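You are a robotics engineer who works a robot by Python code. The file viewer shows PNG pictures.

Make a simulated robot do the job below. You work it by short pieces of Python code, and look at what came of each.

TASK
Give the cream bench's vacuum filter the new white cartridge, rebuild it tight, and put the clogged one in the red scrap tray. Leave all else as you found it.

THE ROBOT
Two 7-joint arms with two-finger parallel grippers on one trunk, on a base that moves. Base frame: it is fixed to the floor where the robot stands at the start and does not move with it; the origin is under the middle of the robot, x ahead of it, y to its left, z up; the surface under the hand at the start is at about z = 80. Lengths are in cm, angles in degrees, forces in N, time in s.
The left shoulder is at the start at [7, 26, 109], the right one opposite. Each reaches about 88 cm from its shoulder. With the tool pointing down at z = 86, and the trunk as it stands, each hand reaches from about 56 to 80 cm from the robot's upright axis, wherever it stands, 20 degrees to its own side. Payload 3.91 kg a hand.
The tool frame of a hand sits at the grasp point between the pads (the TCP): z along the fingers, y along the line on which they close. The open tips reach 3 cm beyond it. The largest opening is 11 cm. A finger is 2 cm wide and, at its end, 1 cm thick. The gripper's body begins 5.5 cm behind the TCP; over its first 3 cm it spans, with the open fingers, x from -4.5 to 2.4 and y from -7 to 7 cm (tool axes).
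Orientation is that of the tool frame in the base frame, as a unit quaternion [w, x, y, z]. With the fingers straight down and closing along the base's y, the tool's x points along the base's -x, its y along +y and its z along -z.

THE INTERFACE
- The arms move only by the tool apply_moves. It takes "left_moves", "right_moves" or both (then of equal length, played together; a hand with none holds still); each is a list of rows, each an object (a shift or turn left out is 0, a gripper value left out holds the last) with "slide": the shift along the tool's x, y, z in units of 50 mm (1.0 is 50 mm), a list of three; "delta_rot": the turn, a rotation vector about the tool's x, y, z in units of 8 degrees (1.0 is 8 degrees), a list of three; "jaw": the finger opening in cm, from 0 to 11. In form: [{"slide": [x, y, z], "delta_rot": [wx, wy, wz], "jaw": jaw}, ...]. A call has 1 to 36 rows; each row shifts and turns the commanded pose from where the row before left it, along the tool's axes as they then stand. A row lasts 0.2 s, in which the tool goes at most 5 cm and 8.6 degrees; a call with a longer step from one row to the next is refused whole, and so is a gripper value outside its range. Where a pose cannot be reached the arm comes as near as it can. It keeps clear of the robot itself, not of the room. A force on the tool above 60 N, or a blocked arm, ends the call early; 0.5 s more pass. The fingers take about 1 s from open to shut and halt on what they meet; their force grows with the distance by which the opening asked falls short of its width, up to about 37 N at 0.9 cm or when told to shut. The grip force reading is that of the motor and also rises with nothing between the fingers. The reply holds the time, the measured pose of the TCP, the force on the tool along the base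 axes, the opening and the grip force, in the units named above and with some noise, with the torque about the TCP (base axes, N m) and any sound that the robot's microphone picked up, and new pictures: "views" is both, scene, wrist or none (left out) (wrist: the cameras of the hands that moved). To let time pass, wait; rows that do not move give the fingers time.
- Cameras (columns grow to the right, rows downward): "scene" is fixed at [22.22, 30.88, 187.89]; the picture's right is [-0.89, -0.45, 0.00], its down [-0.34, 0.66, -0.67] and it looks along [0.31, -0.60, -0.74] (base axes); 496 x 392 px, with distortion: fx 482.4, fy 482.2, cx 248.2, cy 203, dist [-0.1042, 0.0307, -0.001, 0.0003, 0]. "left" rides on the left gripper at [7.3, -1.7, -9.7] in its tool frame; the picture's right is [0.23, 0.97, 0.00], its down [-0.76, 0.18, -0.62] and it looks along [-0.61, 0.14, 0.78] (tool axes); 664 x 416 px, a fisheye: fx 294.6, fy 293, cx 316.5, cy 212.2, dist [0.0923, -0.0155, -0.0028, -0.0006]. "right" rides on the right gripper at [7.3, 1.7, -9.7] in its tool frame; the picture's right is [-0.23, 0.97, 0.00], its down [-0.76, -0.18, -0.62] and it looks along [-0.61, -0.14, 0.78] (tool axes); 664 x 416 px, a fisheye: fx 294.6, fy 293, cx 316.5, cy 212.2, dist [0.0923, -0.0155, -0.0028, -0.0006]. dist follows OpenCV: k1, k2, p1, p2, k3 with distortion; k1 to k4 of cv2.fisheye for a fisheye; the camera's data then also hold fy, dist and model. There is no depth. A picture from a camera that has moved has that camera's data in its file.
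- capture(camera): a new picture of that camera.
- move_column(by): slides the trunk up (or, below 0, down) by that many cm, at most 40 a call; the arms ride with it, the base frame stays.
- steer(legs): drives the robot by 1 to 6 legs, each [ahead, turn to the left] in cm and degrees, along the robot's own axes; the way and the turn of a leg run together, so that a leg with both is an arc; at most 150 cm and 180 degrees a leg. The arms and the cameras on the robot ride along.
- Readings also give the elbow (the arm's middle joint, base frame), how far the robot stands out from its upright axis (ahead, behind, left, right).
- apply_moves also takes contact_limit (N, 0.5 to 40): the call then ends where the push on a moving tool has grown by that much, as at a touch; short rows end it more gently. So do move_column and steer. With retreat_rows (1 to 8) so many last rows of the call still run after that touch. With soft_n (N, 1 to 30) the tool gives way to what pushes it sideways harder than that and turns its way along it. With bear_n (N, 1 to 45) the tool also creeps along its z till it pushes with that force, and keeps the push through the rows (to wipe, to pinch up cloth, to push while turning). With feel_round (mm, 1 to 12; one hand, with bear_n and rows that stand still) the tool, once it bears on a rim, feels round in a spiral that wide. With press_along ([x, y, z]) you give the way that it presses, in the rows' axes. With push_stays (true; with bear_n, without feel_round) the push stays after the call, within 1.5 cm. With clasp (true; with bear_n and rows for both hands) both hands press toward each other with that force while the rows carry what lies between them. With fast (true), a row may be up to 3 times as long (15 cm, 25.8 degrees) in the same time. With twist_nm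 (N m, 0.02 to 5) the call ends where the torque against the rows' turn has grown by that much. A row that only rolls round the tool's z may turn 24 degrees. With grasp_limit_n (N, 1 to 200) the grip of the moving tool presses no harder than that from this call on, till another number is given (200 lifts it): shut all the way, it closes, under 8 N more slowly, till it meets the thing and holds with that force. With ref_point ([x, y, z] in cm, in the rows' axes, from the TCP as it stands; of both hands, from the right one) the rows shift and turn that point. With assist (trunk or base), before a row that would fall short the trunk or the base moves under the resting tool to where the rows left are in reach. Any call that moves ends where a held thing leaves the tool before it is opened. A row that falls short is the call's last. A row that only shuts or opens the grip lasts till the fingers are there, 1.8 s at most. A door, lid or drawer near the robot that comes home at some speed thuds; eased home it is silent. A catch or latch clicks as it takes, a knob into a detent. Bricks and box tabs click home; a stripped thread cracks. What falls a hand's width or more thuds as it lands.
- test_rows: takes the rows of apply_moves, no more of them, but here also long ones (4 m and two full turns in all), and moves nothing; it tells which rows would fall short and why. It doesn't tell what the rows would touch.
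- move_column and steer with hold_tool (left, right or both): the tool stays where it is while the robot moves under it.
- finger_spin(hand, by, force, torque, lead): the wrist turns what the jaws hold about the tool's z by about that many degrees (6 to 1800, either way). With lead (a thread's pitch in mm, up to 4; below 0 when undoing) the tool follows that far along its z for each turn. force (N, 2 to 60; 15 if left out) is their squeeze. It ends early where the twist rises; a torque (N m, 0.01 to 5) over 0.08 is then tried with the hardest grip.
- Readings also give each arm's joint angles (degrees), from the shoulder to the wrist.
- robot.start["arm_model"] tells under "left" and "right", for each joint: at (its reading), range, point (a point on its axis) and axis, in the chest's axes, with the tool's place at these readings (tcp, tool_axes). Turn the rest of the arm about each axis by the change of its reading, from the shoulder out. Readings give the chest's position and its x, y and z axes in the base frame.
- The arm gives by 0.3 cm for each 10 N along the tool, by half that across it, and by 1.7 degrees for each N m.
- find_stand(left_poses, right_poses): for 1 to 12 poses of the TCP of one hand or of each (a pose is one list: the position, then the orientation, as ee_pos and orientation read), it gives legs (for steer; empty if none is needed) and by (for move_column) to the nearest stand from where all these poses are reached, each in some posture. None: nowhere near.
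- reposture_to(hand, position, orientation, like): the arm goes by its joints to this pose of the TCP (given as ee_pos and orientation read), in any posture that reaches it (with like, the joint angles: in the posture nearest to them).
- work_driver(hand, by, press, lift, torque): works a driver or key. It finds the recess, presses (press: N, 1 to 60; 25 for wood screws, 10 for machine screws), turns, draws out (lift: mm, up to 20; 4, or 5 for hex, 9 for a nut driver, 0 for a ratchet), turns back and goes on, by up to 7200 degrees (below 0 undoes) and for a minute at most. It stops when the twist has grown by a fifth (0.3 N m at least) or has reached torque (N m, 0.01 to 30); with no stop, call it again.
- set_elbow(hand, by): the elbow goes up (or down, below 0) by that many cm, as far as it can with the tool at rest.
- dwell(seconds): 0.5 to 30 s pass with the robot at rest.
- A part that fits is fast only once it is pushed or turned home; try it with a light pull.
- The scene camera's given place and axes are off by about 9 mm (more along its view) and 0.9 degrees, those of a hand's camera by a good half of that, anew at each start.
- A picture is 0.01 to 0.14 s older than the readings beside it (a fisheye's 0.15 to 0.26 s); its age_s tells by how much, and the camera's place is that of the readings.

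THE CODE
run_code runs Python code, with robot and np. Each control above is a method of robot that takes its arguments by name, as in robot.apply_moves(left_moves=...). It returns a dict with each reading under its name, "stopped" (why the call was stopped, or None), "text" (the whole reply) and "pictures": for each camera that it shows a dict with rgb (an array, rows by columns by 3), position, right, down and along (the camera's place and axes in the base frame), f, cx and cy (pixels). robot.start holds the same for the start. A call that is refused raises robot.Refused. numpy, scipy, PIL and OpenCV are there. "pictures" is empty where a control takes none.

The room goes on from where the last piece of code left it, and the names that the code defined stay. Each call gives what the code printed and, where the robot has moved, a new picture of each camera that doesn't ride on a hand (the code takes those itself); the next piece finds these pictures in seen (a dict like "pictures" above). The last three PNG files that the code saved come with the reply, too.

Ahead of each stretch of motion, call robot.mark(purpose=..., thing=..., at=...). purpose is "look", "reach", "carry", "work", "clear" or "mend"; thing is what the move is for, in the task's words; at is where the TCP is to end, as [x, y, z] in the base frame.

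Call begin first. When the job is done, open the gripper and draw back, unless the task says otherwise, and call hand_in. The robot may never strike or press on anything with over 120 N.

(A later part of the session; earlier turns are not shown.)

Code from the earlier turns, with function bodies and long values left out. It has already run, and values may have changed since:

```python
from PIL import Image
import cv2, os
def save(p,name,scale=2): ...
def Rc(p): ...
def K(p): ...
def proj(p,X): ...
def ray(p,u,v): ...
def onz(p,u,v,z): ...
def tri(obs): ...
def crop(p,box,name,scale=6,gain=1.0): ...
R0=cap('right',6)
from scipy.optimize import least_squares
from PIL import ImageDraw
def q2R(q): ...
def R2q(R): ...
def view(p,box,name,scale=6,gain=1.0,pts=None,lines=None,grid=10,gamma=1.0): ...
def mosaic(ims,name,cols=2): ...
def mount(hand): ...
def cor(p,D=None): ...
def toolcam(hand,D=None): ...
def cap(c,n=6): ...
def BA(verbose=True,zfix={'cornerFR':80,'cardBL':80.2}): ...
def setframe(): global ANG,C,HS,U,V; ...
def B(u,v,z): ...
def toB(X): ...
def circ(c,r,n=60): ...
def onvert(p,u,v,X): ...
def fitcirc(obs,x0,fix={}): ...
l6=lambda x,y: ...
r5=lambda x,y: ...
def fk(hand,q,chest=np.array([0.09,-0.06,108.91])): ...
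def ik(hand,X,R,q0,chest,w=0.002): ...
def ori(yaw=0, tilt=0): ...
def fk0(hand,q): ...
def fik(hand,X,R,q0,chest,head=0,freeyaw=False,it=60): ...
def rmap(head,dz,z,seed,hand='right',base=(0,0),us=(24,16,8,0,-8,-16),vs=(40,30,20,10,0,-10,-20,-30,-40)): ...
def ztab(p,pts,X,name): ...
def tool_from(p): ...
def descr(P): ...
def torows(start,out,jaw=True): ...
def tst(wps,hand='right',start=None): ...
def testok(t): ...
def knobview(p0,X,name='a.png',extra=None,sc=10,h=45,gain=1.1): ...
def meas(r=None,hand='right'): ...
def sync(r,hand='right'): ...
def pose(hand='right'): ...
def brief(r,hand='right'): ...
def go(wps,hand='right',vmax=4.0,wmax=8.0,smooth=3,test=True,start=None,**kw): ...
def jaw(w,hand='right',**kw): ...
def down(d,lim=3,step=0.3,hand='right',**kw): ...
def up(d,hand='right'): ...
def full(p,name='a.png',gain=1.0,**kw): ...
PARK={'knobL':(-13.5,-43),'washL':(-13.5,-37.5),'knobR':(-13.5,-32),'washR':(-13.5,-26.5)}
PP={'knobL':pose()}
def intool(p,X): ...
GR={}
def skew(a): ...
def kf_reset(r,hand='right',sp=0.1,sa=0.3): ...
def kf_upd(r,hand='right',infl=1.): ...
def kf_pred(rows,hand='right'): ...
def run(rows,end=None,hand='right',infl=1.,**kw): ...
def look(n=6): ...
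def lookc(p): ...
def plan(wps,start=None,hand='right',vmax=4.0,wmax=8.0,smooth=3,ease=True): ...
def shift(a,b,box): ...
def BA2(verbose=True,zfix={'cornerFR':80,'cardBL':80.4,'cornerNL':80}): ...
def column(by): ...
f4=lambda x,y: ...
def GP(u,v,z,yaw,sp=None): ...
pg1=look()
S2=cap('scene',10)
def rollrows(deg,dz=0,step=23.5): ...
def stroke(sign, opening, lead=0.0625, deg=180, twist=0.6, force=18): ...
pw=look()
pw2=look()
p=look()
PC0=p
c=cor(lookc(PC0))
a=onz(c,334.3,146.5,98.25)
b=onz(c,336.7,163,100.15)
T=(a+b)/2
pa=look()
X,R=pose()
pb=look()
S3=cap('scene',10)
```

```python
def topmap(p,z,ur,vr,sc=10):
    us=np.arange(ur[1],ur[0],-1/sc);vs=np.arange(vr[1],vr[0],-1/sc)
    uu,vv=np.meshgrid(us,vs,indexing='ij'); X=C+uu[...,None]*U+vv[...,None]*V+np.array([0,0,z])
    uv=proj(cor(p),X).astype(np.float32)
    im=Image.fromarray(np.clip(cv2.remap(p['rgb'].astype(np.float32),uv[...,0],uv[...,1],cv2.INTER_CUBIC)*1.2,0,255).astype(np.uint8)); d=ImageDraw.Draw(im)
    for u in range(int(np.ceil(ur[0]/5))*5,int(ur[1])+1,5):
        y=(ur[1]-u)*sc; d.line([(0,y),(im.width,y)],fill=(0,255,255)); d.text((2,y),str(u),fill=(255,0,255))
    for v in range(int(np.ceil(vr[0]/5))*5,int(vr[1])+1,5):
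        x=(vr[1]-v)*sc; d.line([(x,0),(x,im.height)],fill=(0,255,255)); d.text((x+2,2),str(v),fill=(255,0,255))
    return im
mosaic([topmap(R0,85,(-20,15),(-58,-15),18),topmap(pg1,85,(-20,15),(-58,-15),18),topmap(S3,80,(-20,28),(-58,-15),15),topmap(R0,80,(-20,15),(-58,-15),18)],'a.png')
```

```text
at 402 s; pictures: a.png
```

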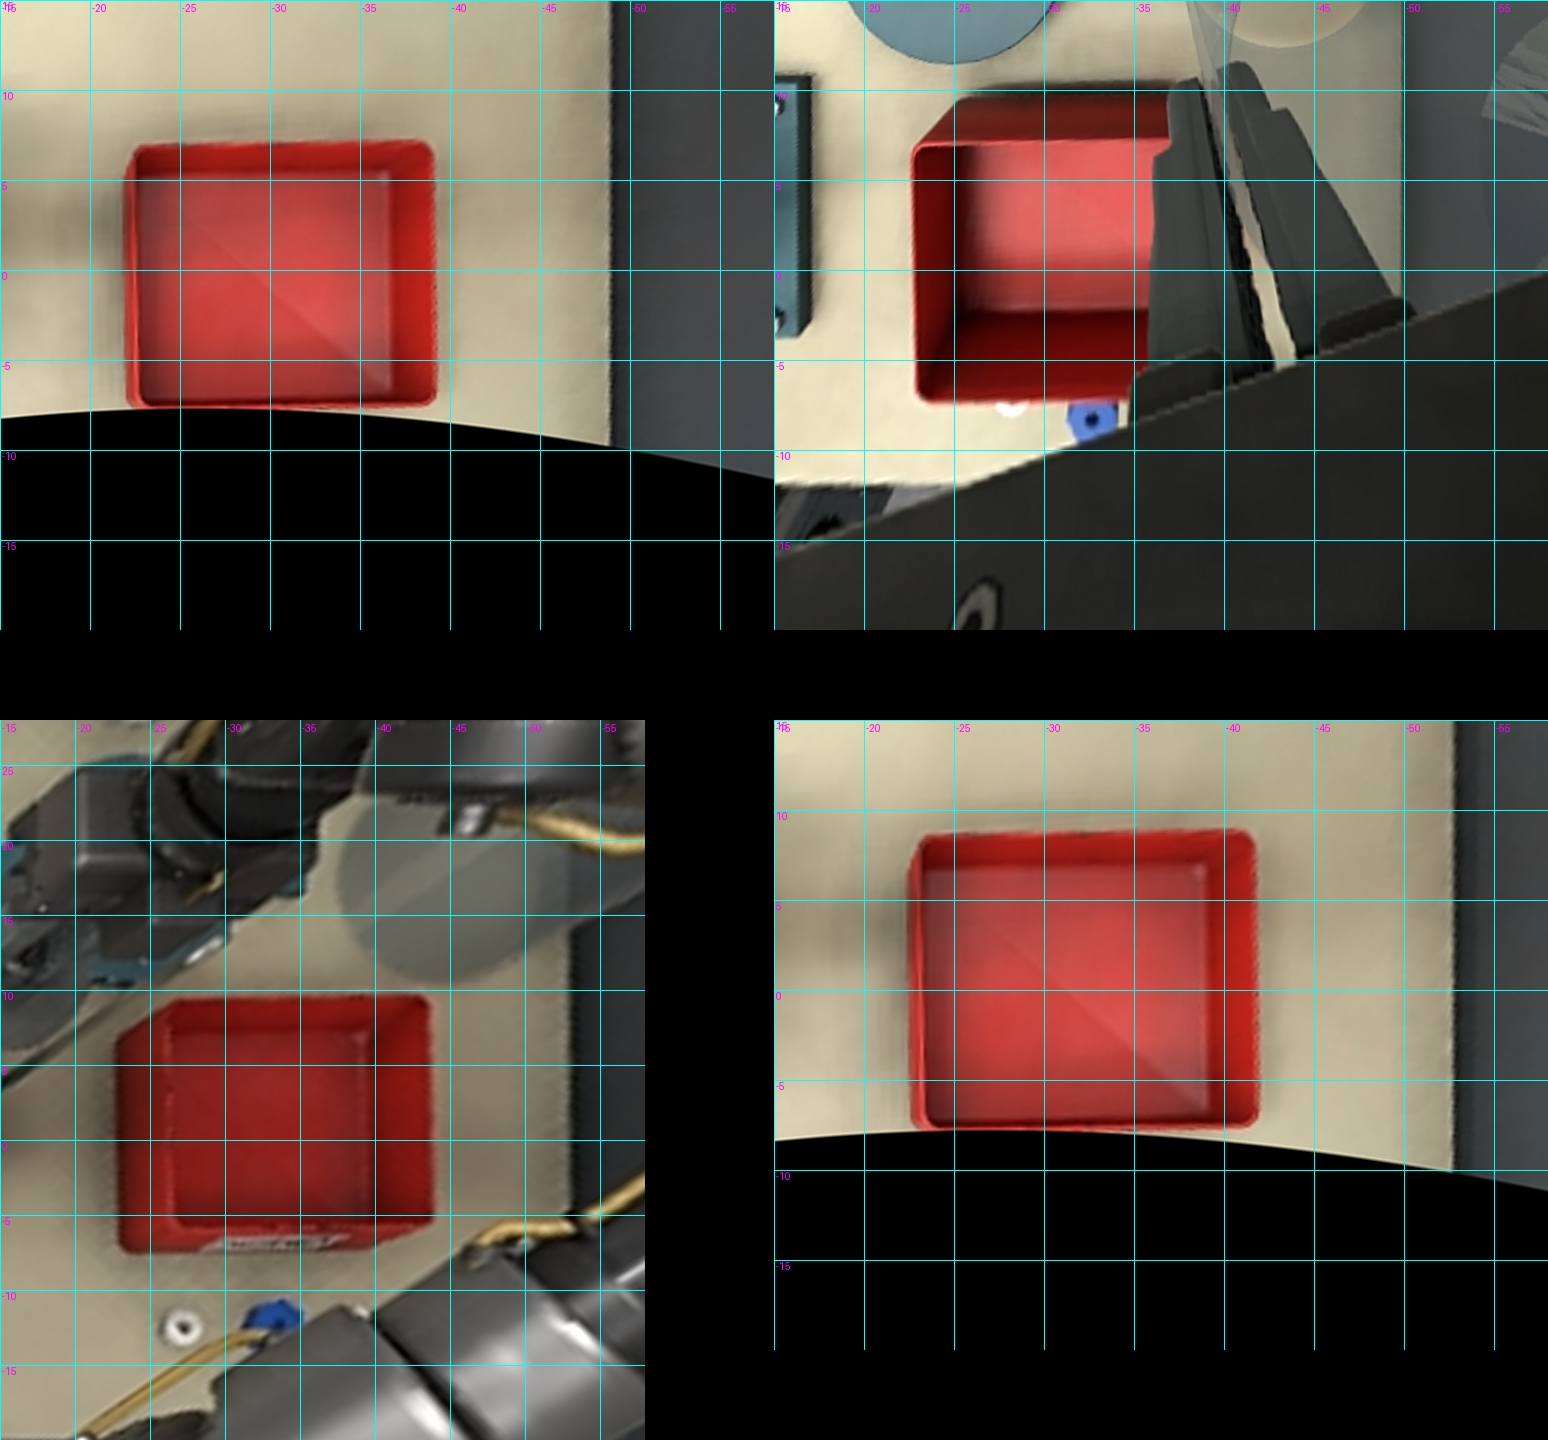

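```python
PARK['cap']=(-3.5,-45.2)
r=go([(B(7.5,-2,107.5),ori(180)),(B(8,-13,106),ori(180)),(B(1,-36,99),ori(180)),(B(-3.5,-45.2,93),ori(180)),(B(-3.5,-45.2,89),ori(180)),(B(-3.5,-45.2,86),ori(180),None,1.5)],vmax=3.8)
pw0=look(); full(pw0,gain=1.2)
r=down(3,3,0.25)
PP['cap']=pose(); pw=look(); view(pw,(200,30,470,260),'b.png',4,1.2,grid=20)
```

```text
t 405.9 B[ -3.47 -45.27  85.96] yaw -180.0 zaxis [0. 0.] | cap [ -3.48 -45.49  85.88] ee [ -3.39 -45.45  85.88] 
    F [ 0.13 -0.38 -0.8 ] M [ 0.02 -0.05  0.  ] grip 2.32 21.6 q [ 42. 116. -97.  80. -41.  27. -81.] chest 115.68
    innov [ 0.06 -0.27 -0.12] [-0.08 -0.08 -0.22]
t 407.8 B[ -3.52 -45.27  84.68] yaw 180.0 zaxis [0. 0.] | cap [ -3.61 -45.27  84.71] ee [ -3.57 -45.3   84.65] 
    F [-1.01 -0.13 -0.7 ] M [ 0.05 -0.03 -0.01] grip 2.32 21.9 q [ 43. 116. -99.  80. -39.  26. -80.] chest 115.68
   >> stopped in row 7 (right hand): the force on the tool changed by as much as was asked; the commanded pose now lies on the row's line, as far along as the tool got ["stopped in row 7 (right hand): the force on the tool changed by as much as was asked; the commanded pose now lies on the row's line, as far along as the tool got"]
    innov [-0.12 -0.02  0.47] [-0.01 -0.02 -0.2 ]
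at 408 s; pictures: scene, a.png, b.png
```

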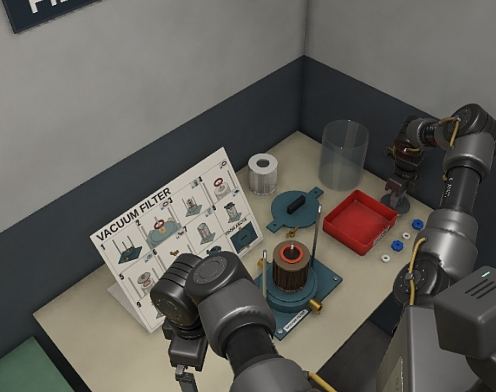

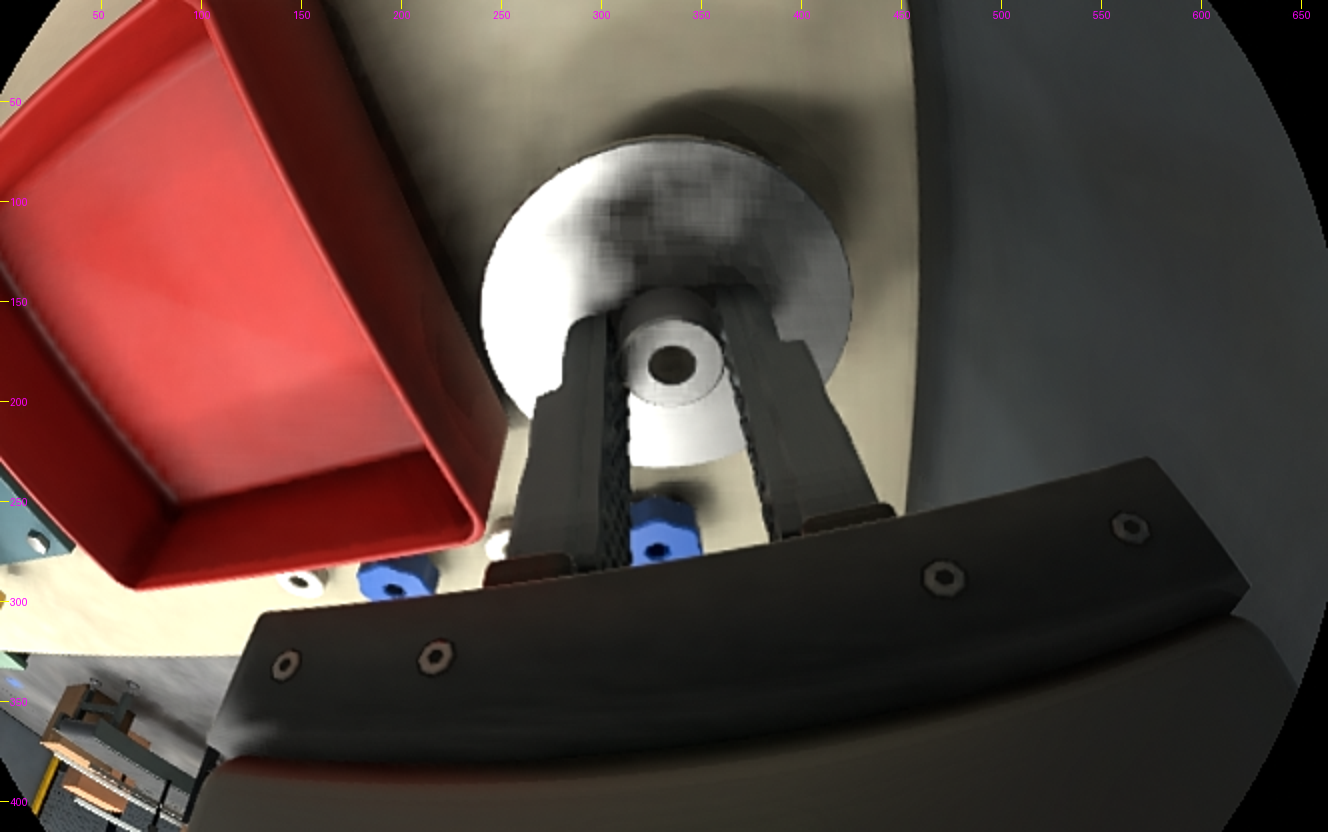

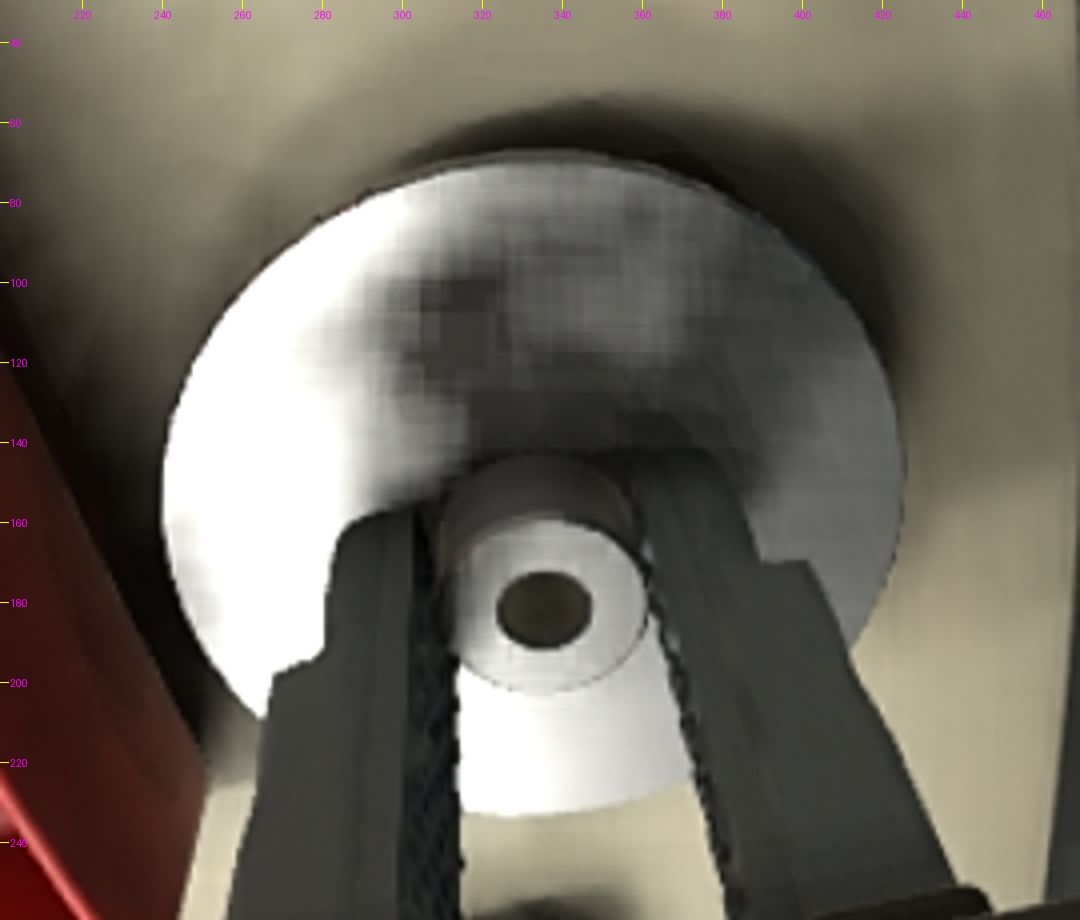

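```python
robot.mark(purpose='clear',thing='cap of the cartridge',at=up(5).tolist())
r=jaw(3.8); PCAP=look(); view(PCAP,(200,30,470,260),'b.png',4,1.2,grid=20)
robot.mark(purpose='reach',thing='upper seal ring',at=B(0,0,98.9).tolist())
X,R=pose()
r=go([(up(4.5),R,None,2.2),(B(-2,-40,101),ori(180),5),(B(0,-22,111),ori(180),7),(B(0,-2,111.5),ori(180),7.2),(B(0,0,108),ori(180),None,2.5),(B(0,0,104),ori(180),None,1.5)])
p=look(); PR0=p; knobview(lookc(p),C,'a.png',extra=[(96.3,2.0),(96.3,2.9),(100.15,.3),(95.8,4.55)],h=85,sc=5,gain=1.2)
```

```text
t 408.3 B[ -3.56 -45.27  84.67] yaw 179.9 zaxis [0. 0.] | cap [ -3.62 -45.25  84.69] ee [ -3.6  -45.29  84.63] 
    F [ 0.16 -0.23 -0.4 ] M [-0.02  0.    0.01] grip 3.87 0.1 q [ 43. 115. -99.  80. -39.  26. -80.] chest 115.68
    innov [-0.08  0.   -0.02] [-0.01 -0.03 -0.22]
t 413.1 B[ -0.01   0.03 104.03] yaw -180.0 zaxis [0. 0.] | cap [ -0.07   0.18 104.02] ee [  0.04   0.04 104.12] 
    F [0.06 0.13 0.8 ] M [-0.04  0.02  0.02] grip 7.19 0.1 q [ -7. 129.   6. 134. -60.  25.  -1.] chest 115.76
    innov [-0.01  0.11  0.07] [-0.06 -0.15 -0.03]
at 413 s; pictures: scene, b.png, a.png
```

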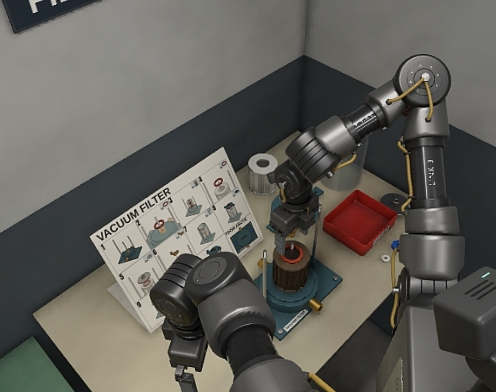

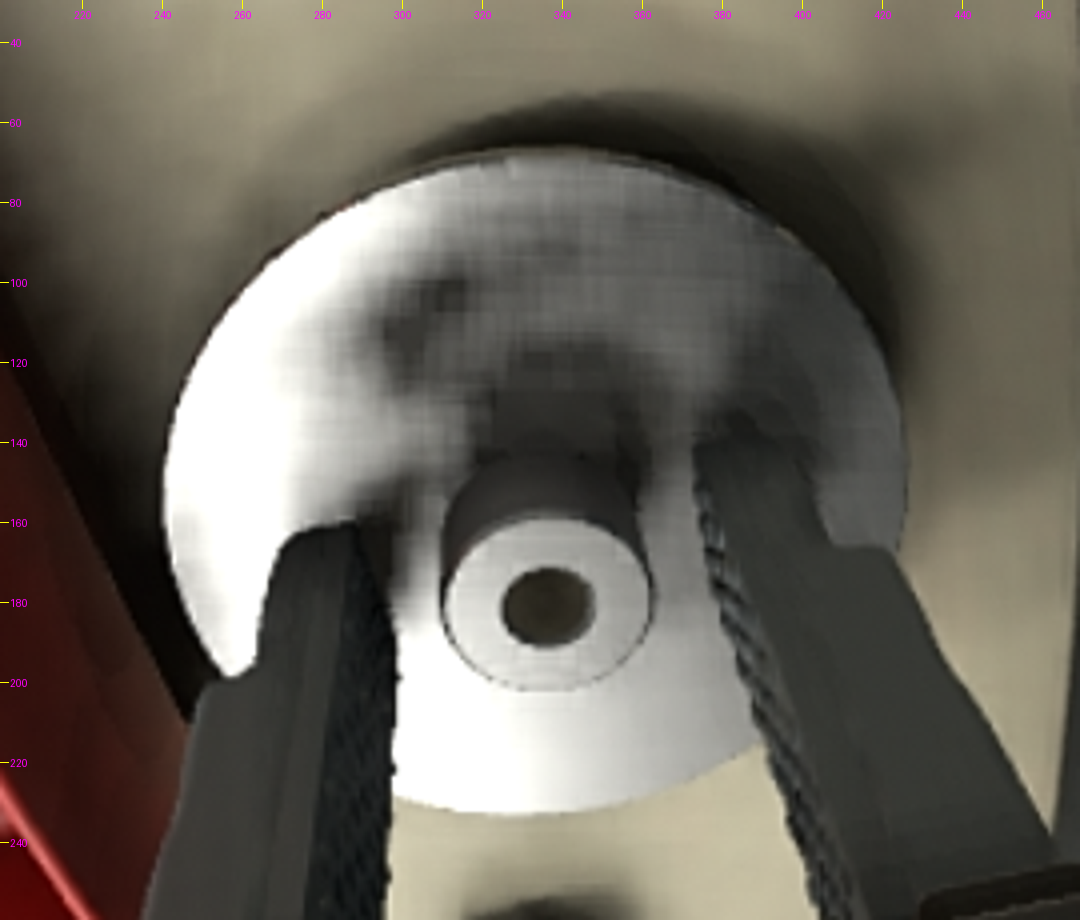

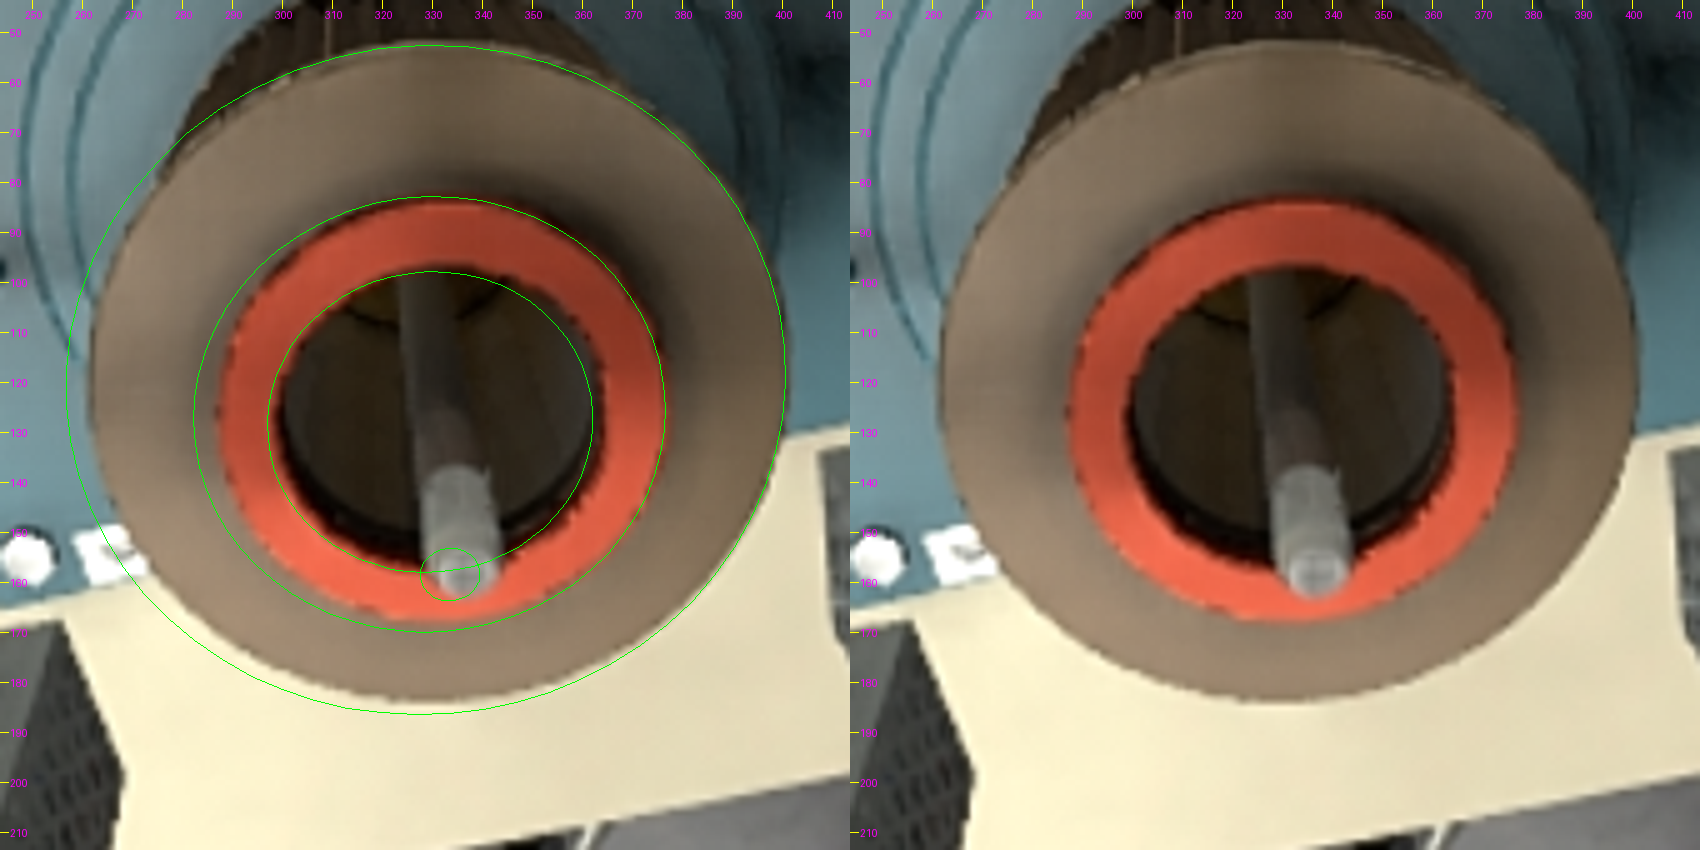

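```python
from scipy.ndimage import map_coordinates, gaussian_filter
def edgefit(c,cen,z,r0,feat,sign,span=.35,arcs=((0,360),),fixr=False,n=120,ret=False):
    """fit a horizontal circle; angles are measured in the bench frame from +u; sign: +1 if feat rises outward"""
    F=feat(c['rgb'].astype(float)); cen=np.array([cen[0],cen[1],z],float); r=r0
    an=np.radians([a for a in np.arange(0,360,360/n) if any((a-lo)%360<=hi-lo for lo,hi in arcs)])
    dirs=np.cos(an)[:,None]*U+np.sin(an)[:,None]*V
    for it in range(3):
        rs=r+np.linspace(-span,span,71)
        Xs=cen+rs[None,:,None]*dirs[:,None,:]; uv=proj(c,Xs)
        val=map_coordinates(F,[uv[...,1],uv[...,0]],order=3,mode='nearest')
        g=np.gradient(gaussian_filter(val,(0,2)),axis=1)*(sign if sign else 1)
        if not sign: g=np.abs(g)
        k=g.argmax(1); ok=(k>1)&(k<69)&(g.max(1)>.25*np.median(g.max(1)))
        P_=Xs[np.arange(len(an)),k][ok]
        s=least_squares(lambda x:np.hypot(*(P_[:,:2]-x[:2]).T)-(r0 if fixr else x[2]),[cen[0],cen[1],r],loss='cauchy',f_scale=.03)
        cen[:2]=s.x[:2]; r=r0 if fixr else s.x[2]; span=max(span*.7,.15)
    out=(cen,r,np.median(np.abs(s.fun)),ok.sum())
    return out+(P_,) if ret else out
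red=lambda a:a[...,0]-(a[...,1]+a[...,2])/2
lum=lambda a:a.mean(2)
blue=lambda a:a[...,2]-a[...,0]
def pf(n,o): print(n,toB(o[0]),'r %.2f res %.3f n %d'%o[1:4])
c=cor(lookc(PR0))
print('tip',toB(onz(c,336.3,158,100.15)))
for z in (96.1,96.3,96.5):
    pf('ring out',edgefit(c,B(0,-.15,0),z,2.77,red,-1)); pf('ring in',edgefit(c,B(0,-.15,0),z,2.0,red,1))
for z in (95.6,95.8,96.0):
    pf('cart',edgefit(c,B(0,-.15,0),z,4.45,lum,0,arcs=((60,300),)))
```

```text
tip [ -0.01  -0.14 100.15]
ring out [-0.06 -0.16 96.1 ] r 2.81 res 0.011 n 120
ring in [-0.06 -0.16 96.1 ] r 2.04 res 0.016 n 115
ring out [ 0.02 -0.16 96.3 ] r 2.78 res 0.011 n 120
ring in [ 0.02 -0.16 96.3 ] r 2.02 res 0.016 n 115
ring out [ 0.1  -0.17 96.5 ] r 2.75 res 0.011 n 120
ring in [ 0.1  -0.17 96.5 ] r 1.99 res 0.016 n 115
cart [-0.03 -0.17 95.6 ] r 4.49 res 0.020 n 79
cart [ 0.05 -0.18 95.8 ] r 4.44 res 0.020 n 79
cart [ 0.13 -0.18 96.  ] r 4.39 res 0.020 n 79
at 413 s; pictures: none, as the robot has not moved
```

```python
T=B(0.0,-0.16,98.75)
r=go([(T+[0,0,2.2],ori(180),6.7),(T+[0,0,.6],ori(180),6.7,1.0)],vmax=2)
r=down(0.6,2.5,0.15)
pa=look()
r=jaw(0,grasp_limit_n=10,infl=2); GR['ring']=(pose(),look())
mosaic([view(q,(220,50,450,260),None,4,1.1) for q in (pa,GR['ring'][1])],'a.png')
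```

```text
t 414.5 B[-0.04 -0.13 99.37] yaw -180.0 zaxis [0. 0.] | cap [-0.12 -0.11 99.49] ee [-0.13  0.07 99.32] 
    F [-0.6 -0.1  0.5] M [-0.01 -0.    0.01] grip 6.79 0.0 q [-13. 125.   6. 135. -58.  17.   0.] chest 115.76
    innov [-0.13  0.14  0.05] [-0.02 -0.11 -0.04]
t 416.0 B[-0.04 -0.12 98.99] yaw -180.0 zaxis [0. 0.] | cap [-0.06 -0.06 99.01] ee [-0.03 -0.13 98.98] 
    F [-0.13  0.38  0.1 ] M [ 0.02  0.02 -0.03] grip 6.79 0.1 q [-14. 125.   5. 135. -58.  16.   0.] chest 115.76
   >> stopped in row 4 (right hand): the force on the tool changed by as much as was asked; the commanded pose now lies on the row's line, as far along as the tool got ["stopped in row 4 (right hand): the force on the tool changed by as much as was asked; the commanded pose now lies on the row's line, as far along as the tool got"]
    innov [-0.01  0.03  0.23] [-0.01 -0.18 -0.06]
t 417.4 B[-0.05 -0.11 98.99] yaw -180.0 zaxis [0. 0.] | cap [-0.08 -0.04 99.02] ee [-0.06 -0.11 98.99] 
    F [-0.15 -0.07  0.78] M [-0.    0.01  0.04] grip 5.54 9.4 q [-14. 125.   5. 135. -58.  16.   0.] chest 115.76
    innov [-0.03  0.04  0.01] [ 0.02 -0.14 -0.05]
at 417 s; pictures: scene, a.png
```

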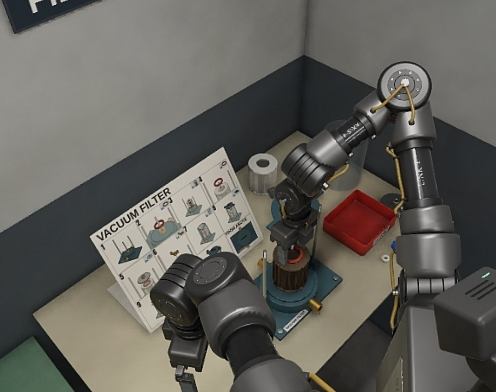

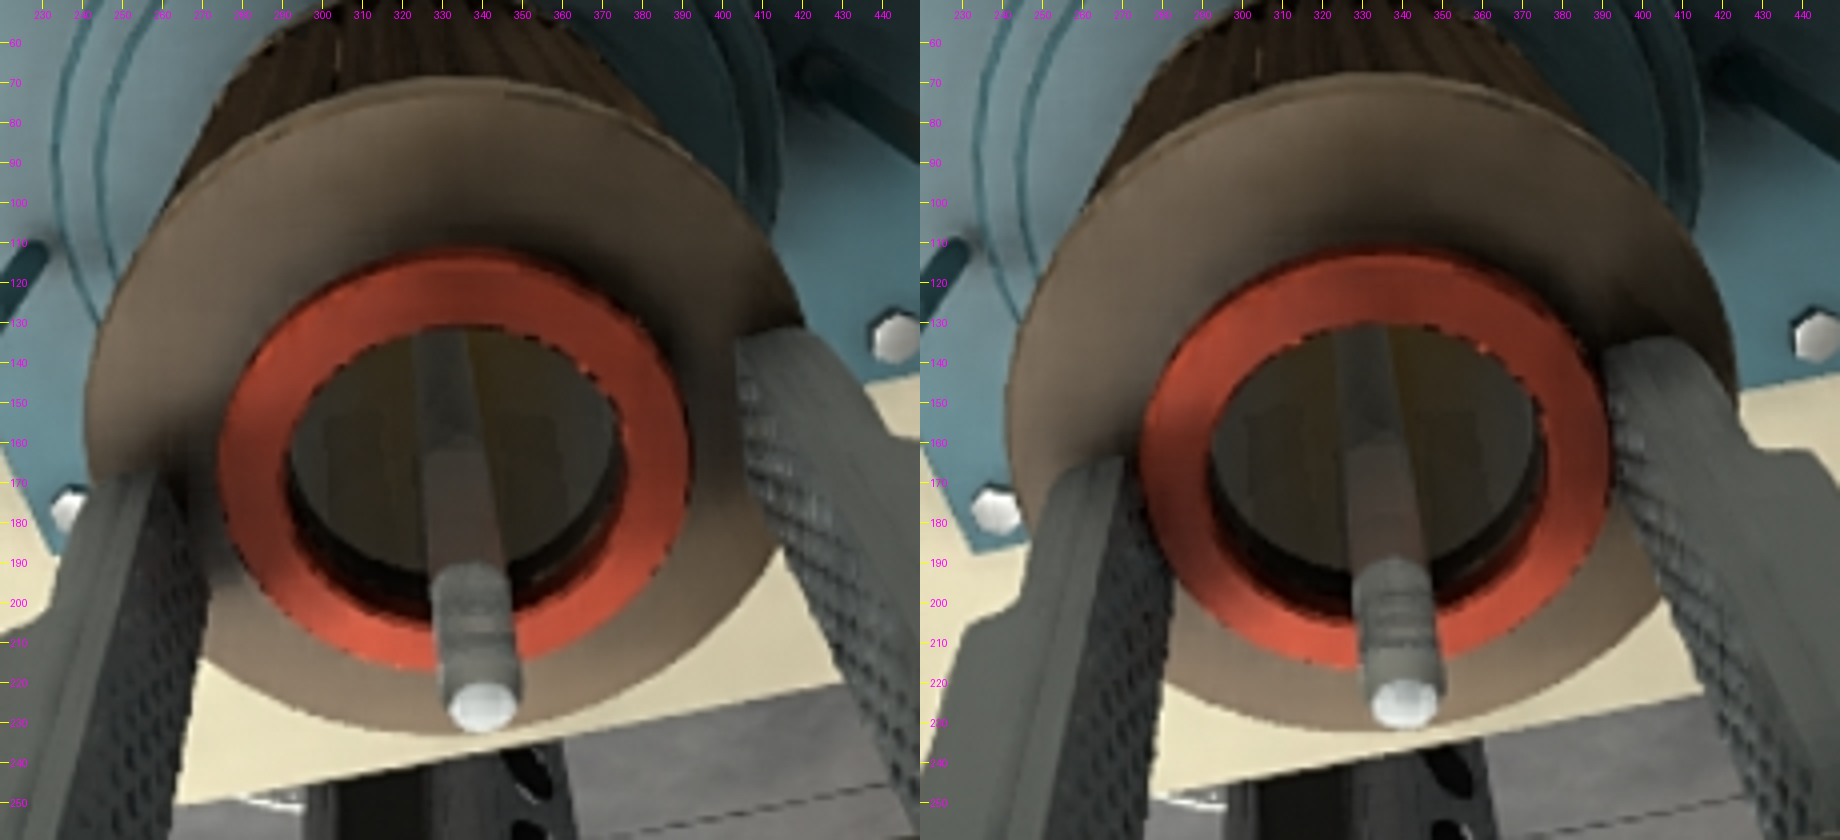

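```python
robot.mark(purpose='carry',thing='upper seal ring',at=B(-3.6,-45.3,84.5).tolist())
X,R=pose()
r=go([(up(3),R,None,1.2)],smooth=2)
pb=look(); RINGUP=(pose(),pb)
c=cor(lookc(pb)); o=edgefit(c,pose()[0],pose()[0][2]-2.65,2.77,red,-1,arcs=((-60,60),(120,240))); pf('ring in hand',o)
view(pb,(220,50,450,260),'b.png',4,1.1)
assert abs(r['right_grip_width']-5.54)<.15 and o[2]<.05
r=go([(up(4),R,None,2),(B(6.5,-2,107),ori(180)),(B(7,-13,106),ori(180)),(B(1,-36,99),ori(180)),(B(-3.6,-45.2,93),ori(180)),(B(-3.6,-45.2,89),ori(180),None,2)],vmax=3.8)
pw0=look(); full(pw0,gain=1.2)
```

```text
t 418.6 B[ -0.07  -0.1  101.96] yaw -180.0 zaxis [0. 0.] | cap [ -0.19  -0.   101.94] ee [ -0.07  -0.17 101.91] 
    F [-0.19 -0.06 -0.5 ] M [0.02 0.01 0.  ] grip 5.54 9.7 q [ -9. 127.   6. 134. -60.  22.  -0.] chest 115.76
    innov [-0.09  0.03 -0.07] [ 0.02 -0.09 -0.05]
ring in hand [ 0.03 -0.1  99.31] r 2.85 res 0.019 n 82
t 423.3 B[ -3.55 -45.21  88.94] yaw -180.0 zaxis [0. 0.] | cap [ -3.52 -45.21  88.91] ee [ -3.45 -45.28  88.87] 
    F [ 0.25 -0.13  1.1 ] M [ 0.02  0.03 -0.03] grip 5.54 9.3 q [ 41. 119. -92.  81. -46.  28. -83.] chest 115.76
    innov [ 0.11 -0.05 -0.11] [ 0.21  0.03 -0.09]
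at 423 s; pictures: scene, b.png, a.png
```

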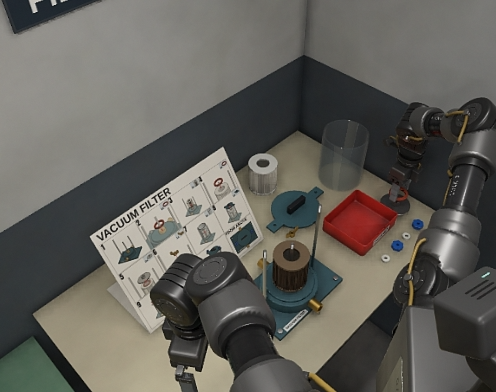

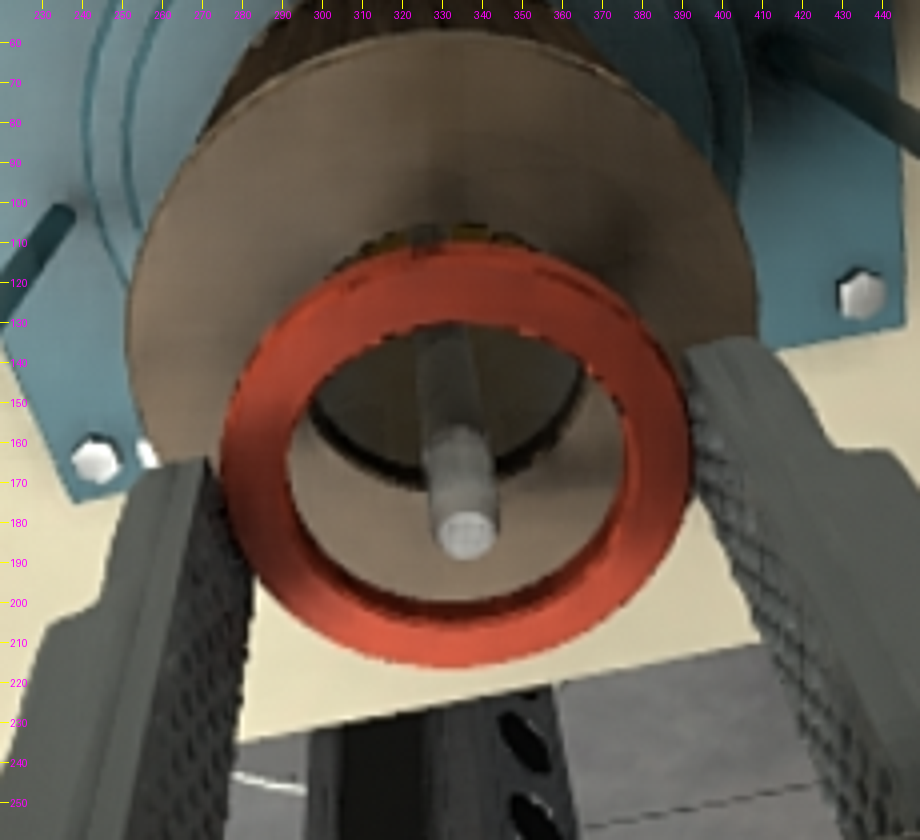

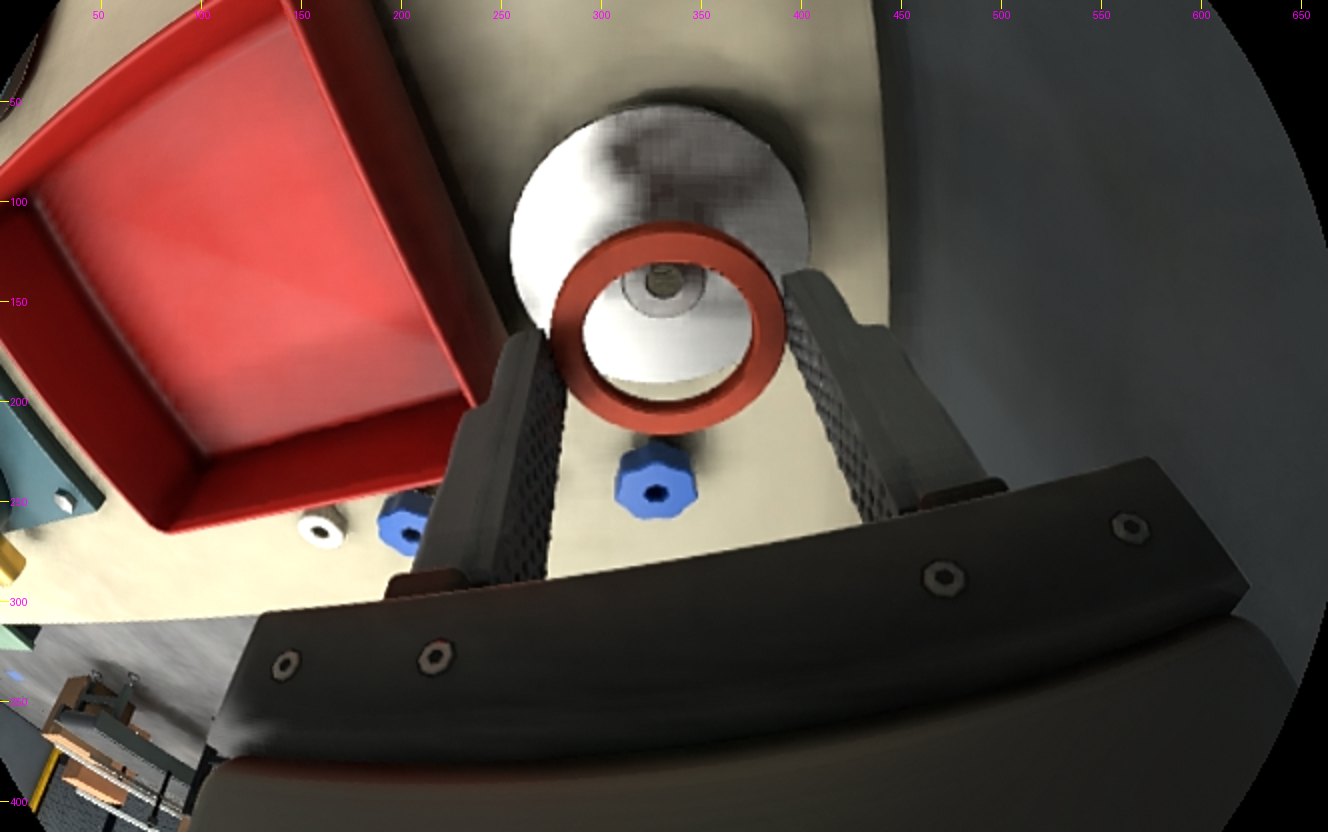

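```python
c=cor(lookc(pw0)); print(toB(onz(c,331.5,139,82.85)))
r=go([(B(-3.55,-45.25,85.1),ori(180),None,1.5)])
r=down(1.0,2.5,0.15)
PP['ring']=pose(); pw=look()
robot.mark(purpose='clear',thing='upper seal ring',at=up(5).tolist())
r=jaw(6.4); PRING=look()
mosaic([view(q,(200,50,450,260),None,4,1.2) for q in (pw,PRING)],'b.png')
robot.mark(purpose='reach',thing='clogged cartridge',at=B(0,0,95.5).tolist())
X,R=pose()
r=go([(up(6.5),R,6.4,2.2),(B(-2,-40,101),ori(180),8),(B(0,-22,111),ori(180),10.5),(B(0,-2,111.5),ori(180),10.6),(B(0,0,108),ori(180),None,2.5),(B(0,-.1,102),ori(180),None,1.8)])
p=look(); PO0=p; full(p,lines=[proj(cor(lookc(p)),circ(B(0,0,95.9),4.45))])
```

```text
[ -3.47 -45.27  82.85]
t 424.6 B[ -3.54 -45.26  85.1 ] yaw -180.0 zaxis [-0.  0.] | cap [ -3.55 -45.33  85.13] ee [ -3.51 -45.26  85.1 ] 
    F [-0.89  0.12 -0.7 ] M [ 0.    0.02 -0.01] grip 5.54 9.1 q [ 44. 116. -98.  79. -42.  27. -81.] chest 115.76
    innov [ 0.02 -0.04  0.01] [ 0.18  0.01 -0.03]
t 426.3 B[ -3.54 -45.25  84.61] yaw -180.0 zaxis [-0.  0.] | cap [ -3.59 -45.19  84.6 ] ee [ -3.49 -45.26  84.63] 
    F [ 0.29 -0.22  0.1 ] M [-0.03 -0.03  0.  ] grip 5.54 9.6 q [ 44. 115. -99.  79. -41.  26. -81.] chest 115.76
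   >> stopped in row 6 (right hand): the force on the tool changed by as much as was asked; the commanded pose now lies on the row's line, as far along as the tool got ["stopped in row 6 (right hand): the force on the tool changed by as much as was asked; the commanded pose now lies on the row's line, as far along as the tool got"]
    innov [0.01 0.04 0.37] [0.1  0.11 0.06]
t 426.9 B[ -3.54 -45.24  84.61] yaw -180.0 zaxis [-0.  0.] | cap [ -3.58 -45.19  84.6 ] ee [ -3.48 -45.27  84.63] 
    F [0.26 0.25 1.05] M [-0.05  0.03  0.03] grip 6.44 0.2 q [ 44. 115. -99.  79. -41.  26. -81.] chest 115.76
    innov [0.02 0.02 0.  ] [0.08 0.1  0.05]
t 431.9 B[ -0.    -0.09 101.98] yaw -180.0 zaxis [-0. -0.] | cap [ -0.02  -0.08 102.02] ee [ -0.01  -0.05 101.91] 
    F [ 0.92 -0.53  0.3 ] M [-0.03  0.01  0.01] grip 10.83 0.1 q [ -9. 128.   4. 134. -57.  22.  -0.] chest 115.8
    innov [-0.01  0.03 -0.04] [ 0.04  0.3  -0.07]
at 432 s; pictures: scene, b.png, a.png
```

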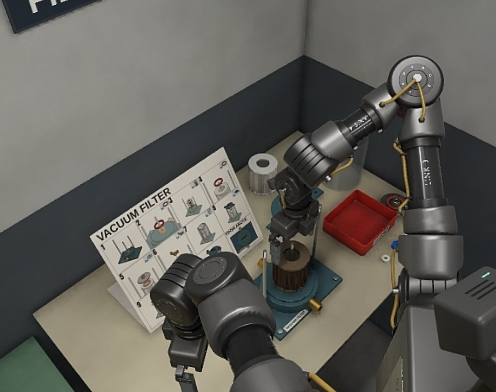

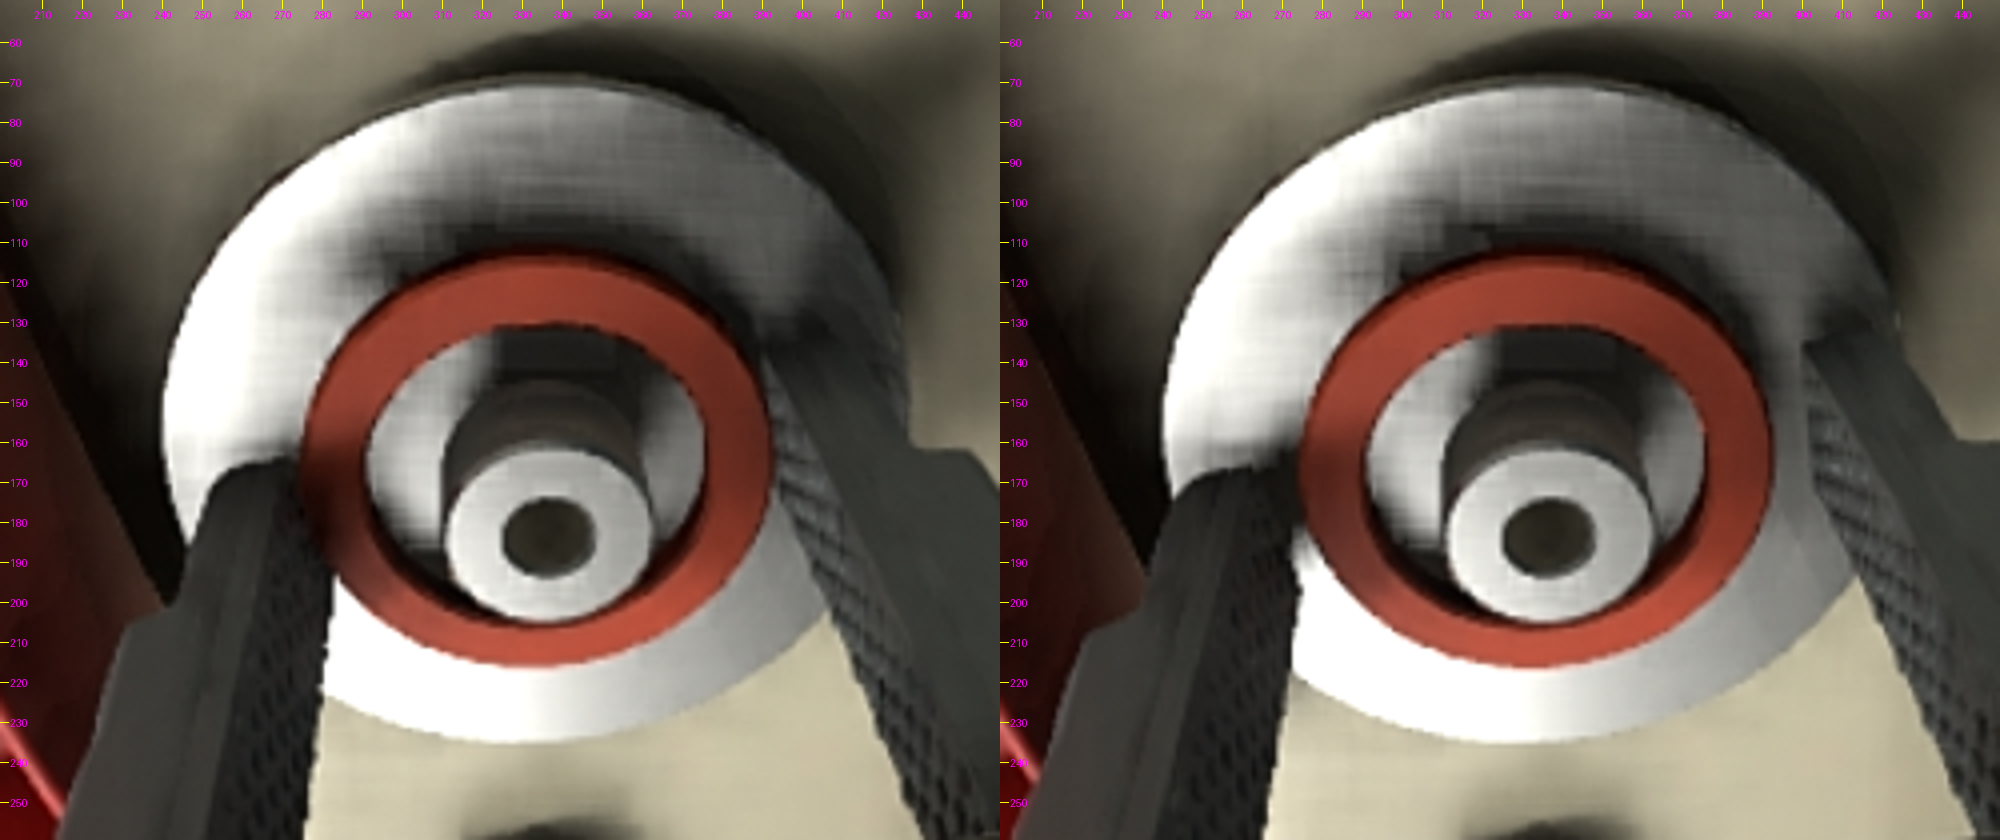

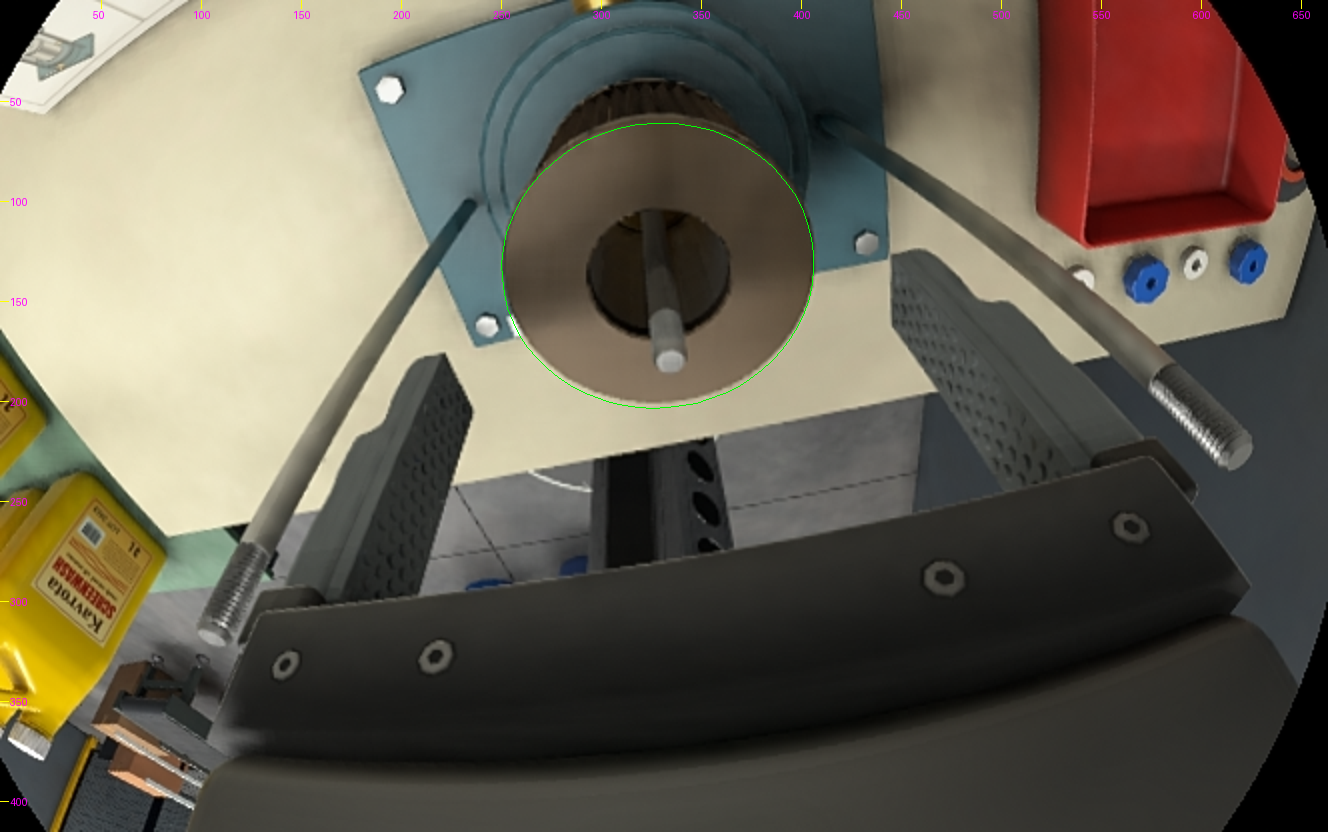

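```python
r=go([(B(0,-.08,98.5),ori(180),10.4),(B(0,-.08,96.3),ori(180),10.4,1.2)],vmax=2)
r=jaw(0,grasp_limit_n=20,infl=2); GR['old']=(pose(),look())
robot.mark(purpose='carry',thing='clogged cartridge',at=B(0.5,-30.8,90.5).tolist())
X,R=pose()
r=go([(up(2.5),R,None,0.8)],contact_limit=15,smooth=2)
pb=look(); OLDUP=(pose(),pb)
if not r['stopped']:
    r=go([(up(13.7),R,None,2.8)])
pc=look(); 
mosaic([view(q,(180,0,480,260),None,3,1.2) for q in (GR['old'][1],pb,pc)],'a.png',3)
S3=cap('scene',10); view(S3,(255,190,335,320),'b.png',9,1.5)
```

```text
t 433.7 B[ 0.   -0.09 96.32] yaw 180.0 zaxis [0. 0.] | cap [ 0.01 -0.04 96.4 ] ee [-0.01 -0.18 96.28] 
    F [ 0.5   1.01 -0.1 ] M [ 0.    0.   -0.03] grip 10.52 0.0 q [-18. 125.   4. 135. -55.  11.   0.] chest 115.8
    innov [ 0.   -0.03  0.04] [-0.07 -0.09 -0.12]
t 434.9 B[-0.   -0.09 96.31] yaw 180.0 zaxis [0. 0.] | cap [-0.13 -0.11 96.24] ee [-0.04 -0.2  96.25] 
    F [-0.24  0.17  0.19] M [ 0.02 -0.03 -0.01] grip 8.98 18.9 q [-18. 125.   4. 135. -55.  11.   0.] chest 115.8
    innov [-0.09 -0.07 -0.07] [ 0.04 -0.02 -0.09]
t 436.7 B[-0.02 -0.08 98.78] yaw 180.0 zaxis [ 0. -0.] | cap [-0.1  -0.   98.77] ee [ 0.   -0.11 98.64] 
    F [-0.67  0.72 -1.6 ] M [ 0.01 -0.03 -0.01] grip 8.98 19.0 q [-14. 126.   4. 135. -56.  16.   0.] chest 115.79
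    innov [-0.05  0.04 -0.1 ] [-0.05 -0.05 -0.12]
t 438.4 B[ -0.01  -0.09 112.5 ] yaw 180.0 zaxis [0. 0.] | cap [ -0.06  -0.09 112.58] ee [  0.08  -0.14 112.57] 
    F [ 0.48 -0.16 -2.1 ] M [-0.01 -0.01  0.02] grip 8.98 18.8 q [  1. 134.   9. 127. -66.  40.  -6.] chest 115.78
    innov [ 0.03 -0.03  0.1 ] [-0.02  0.05 -0.11]
at 438 s; pictures: scene, b.png
```

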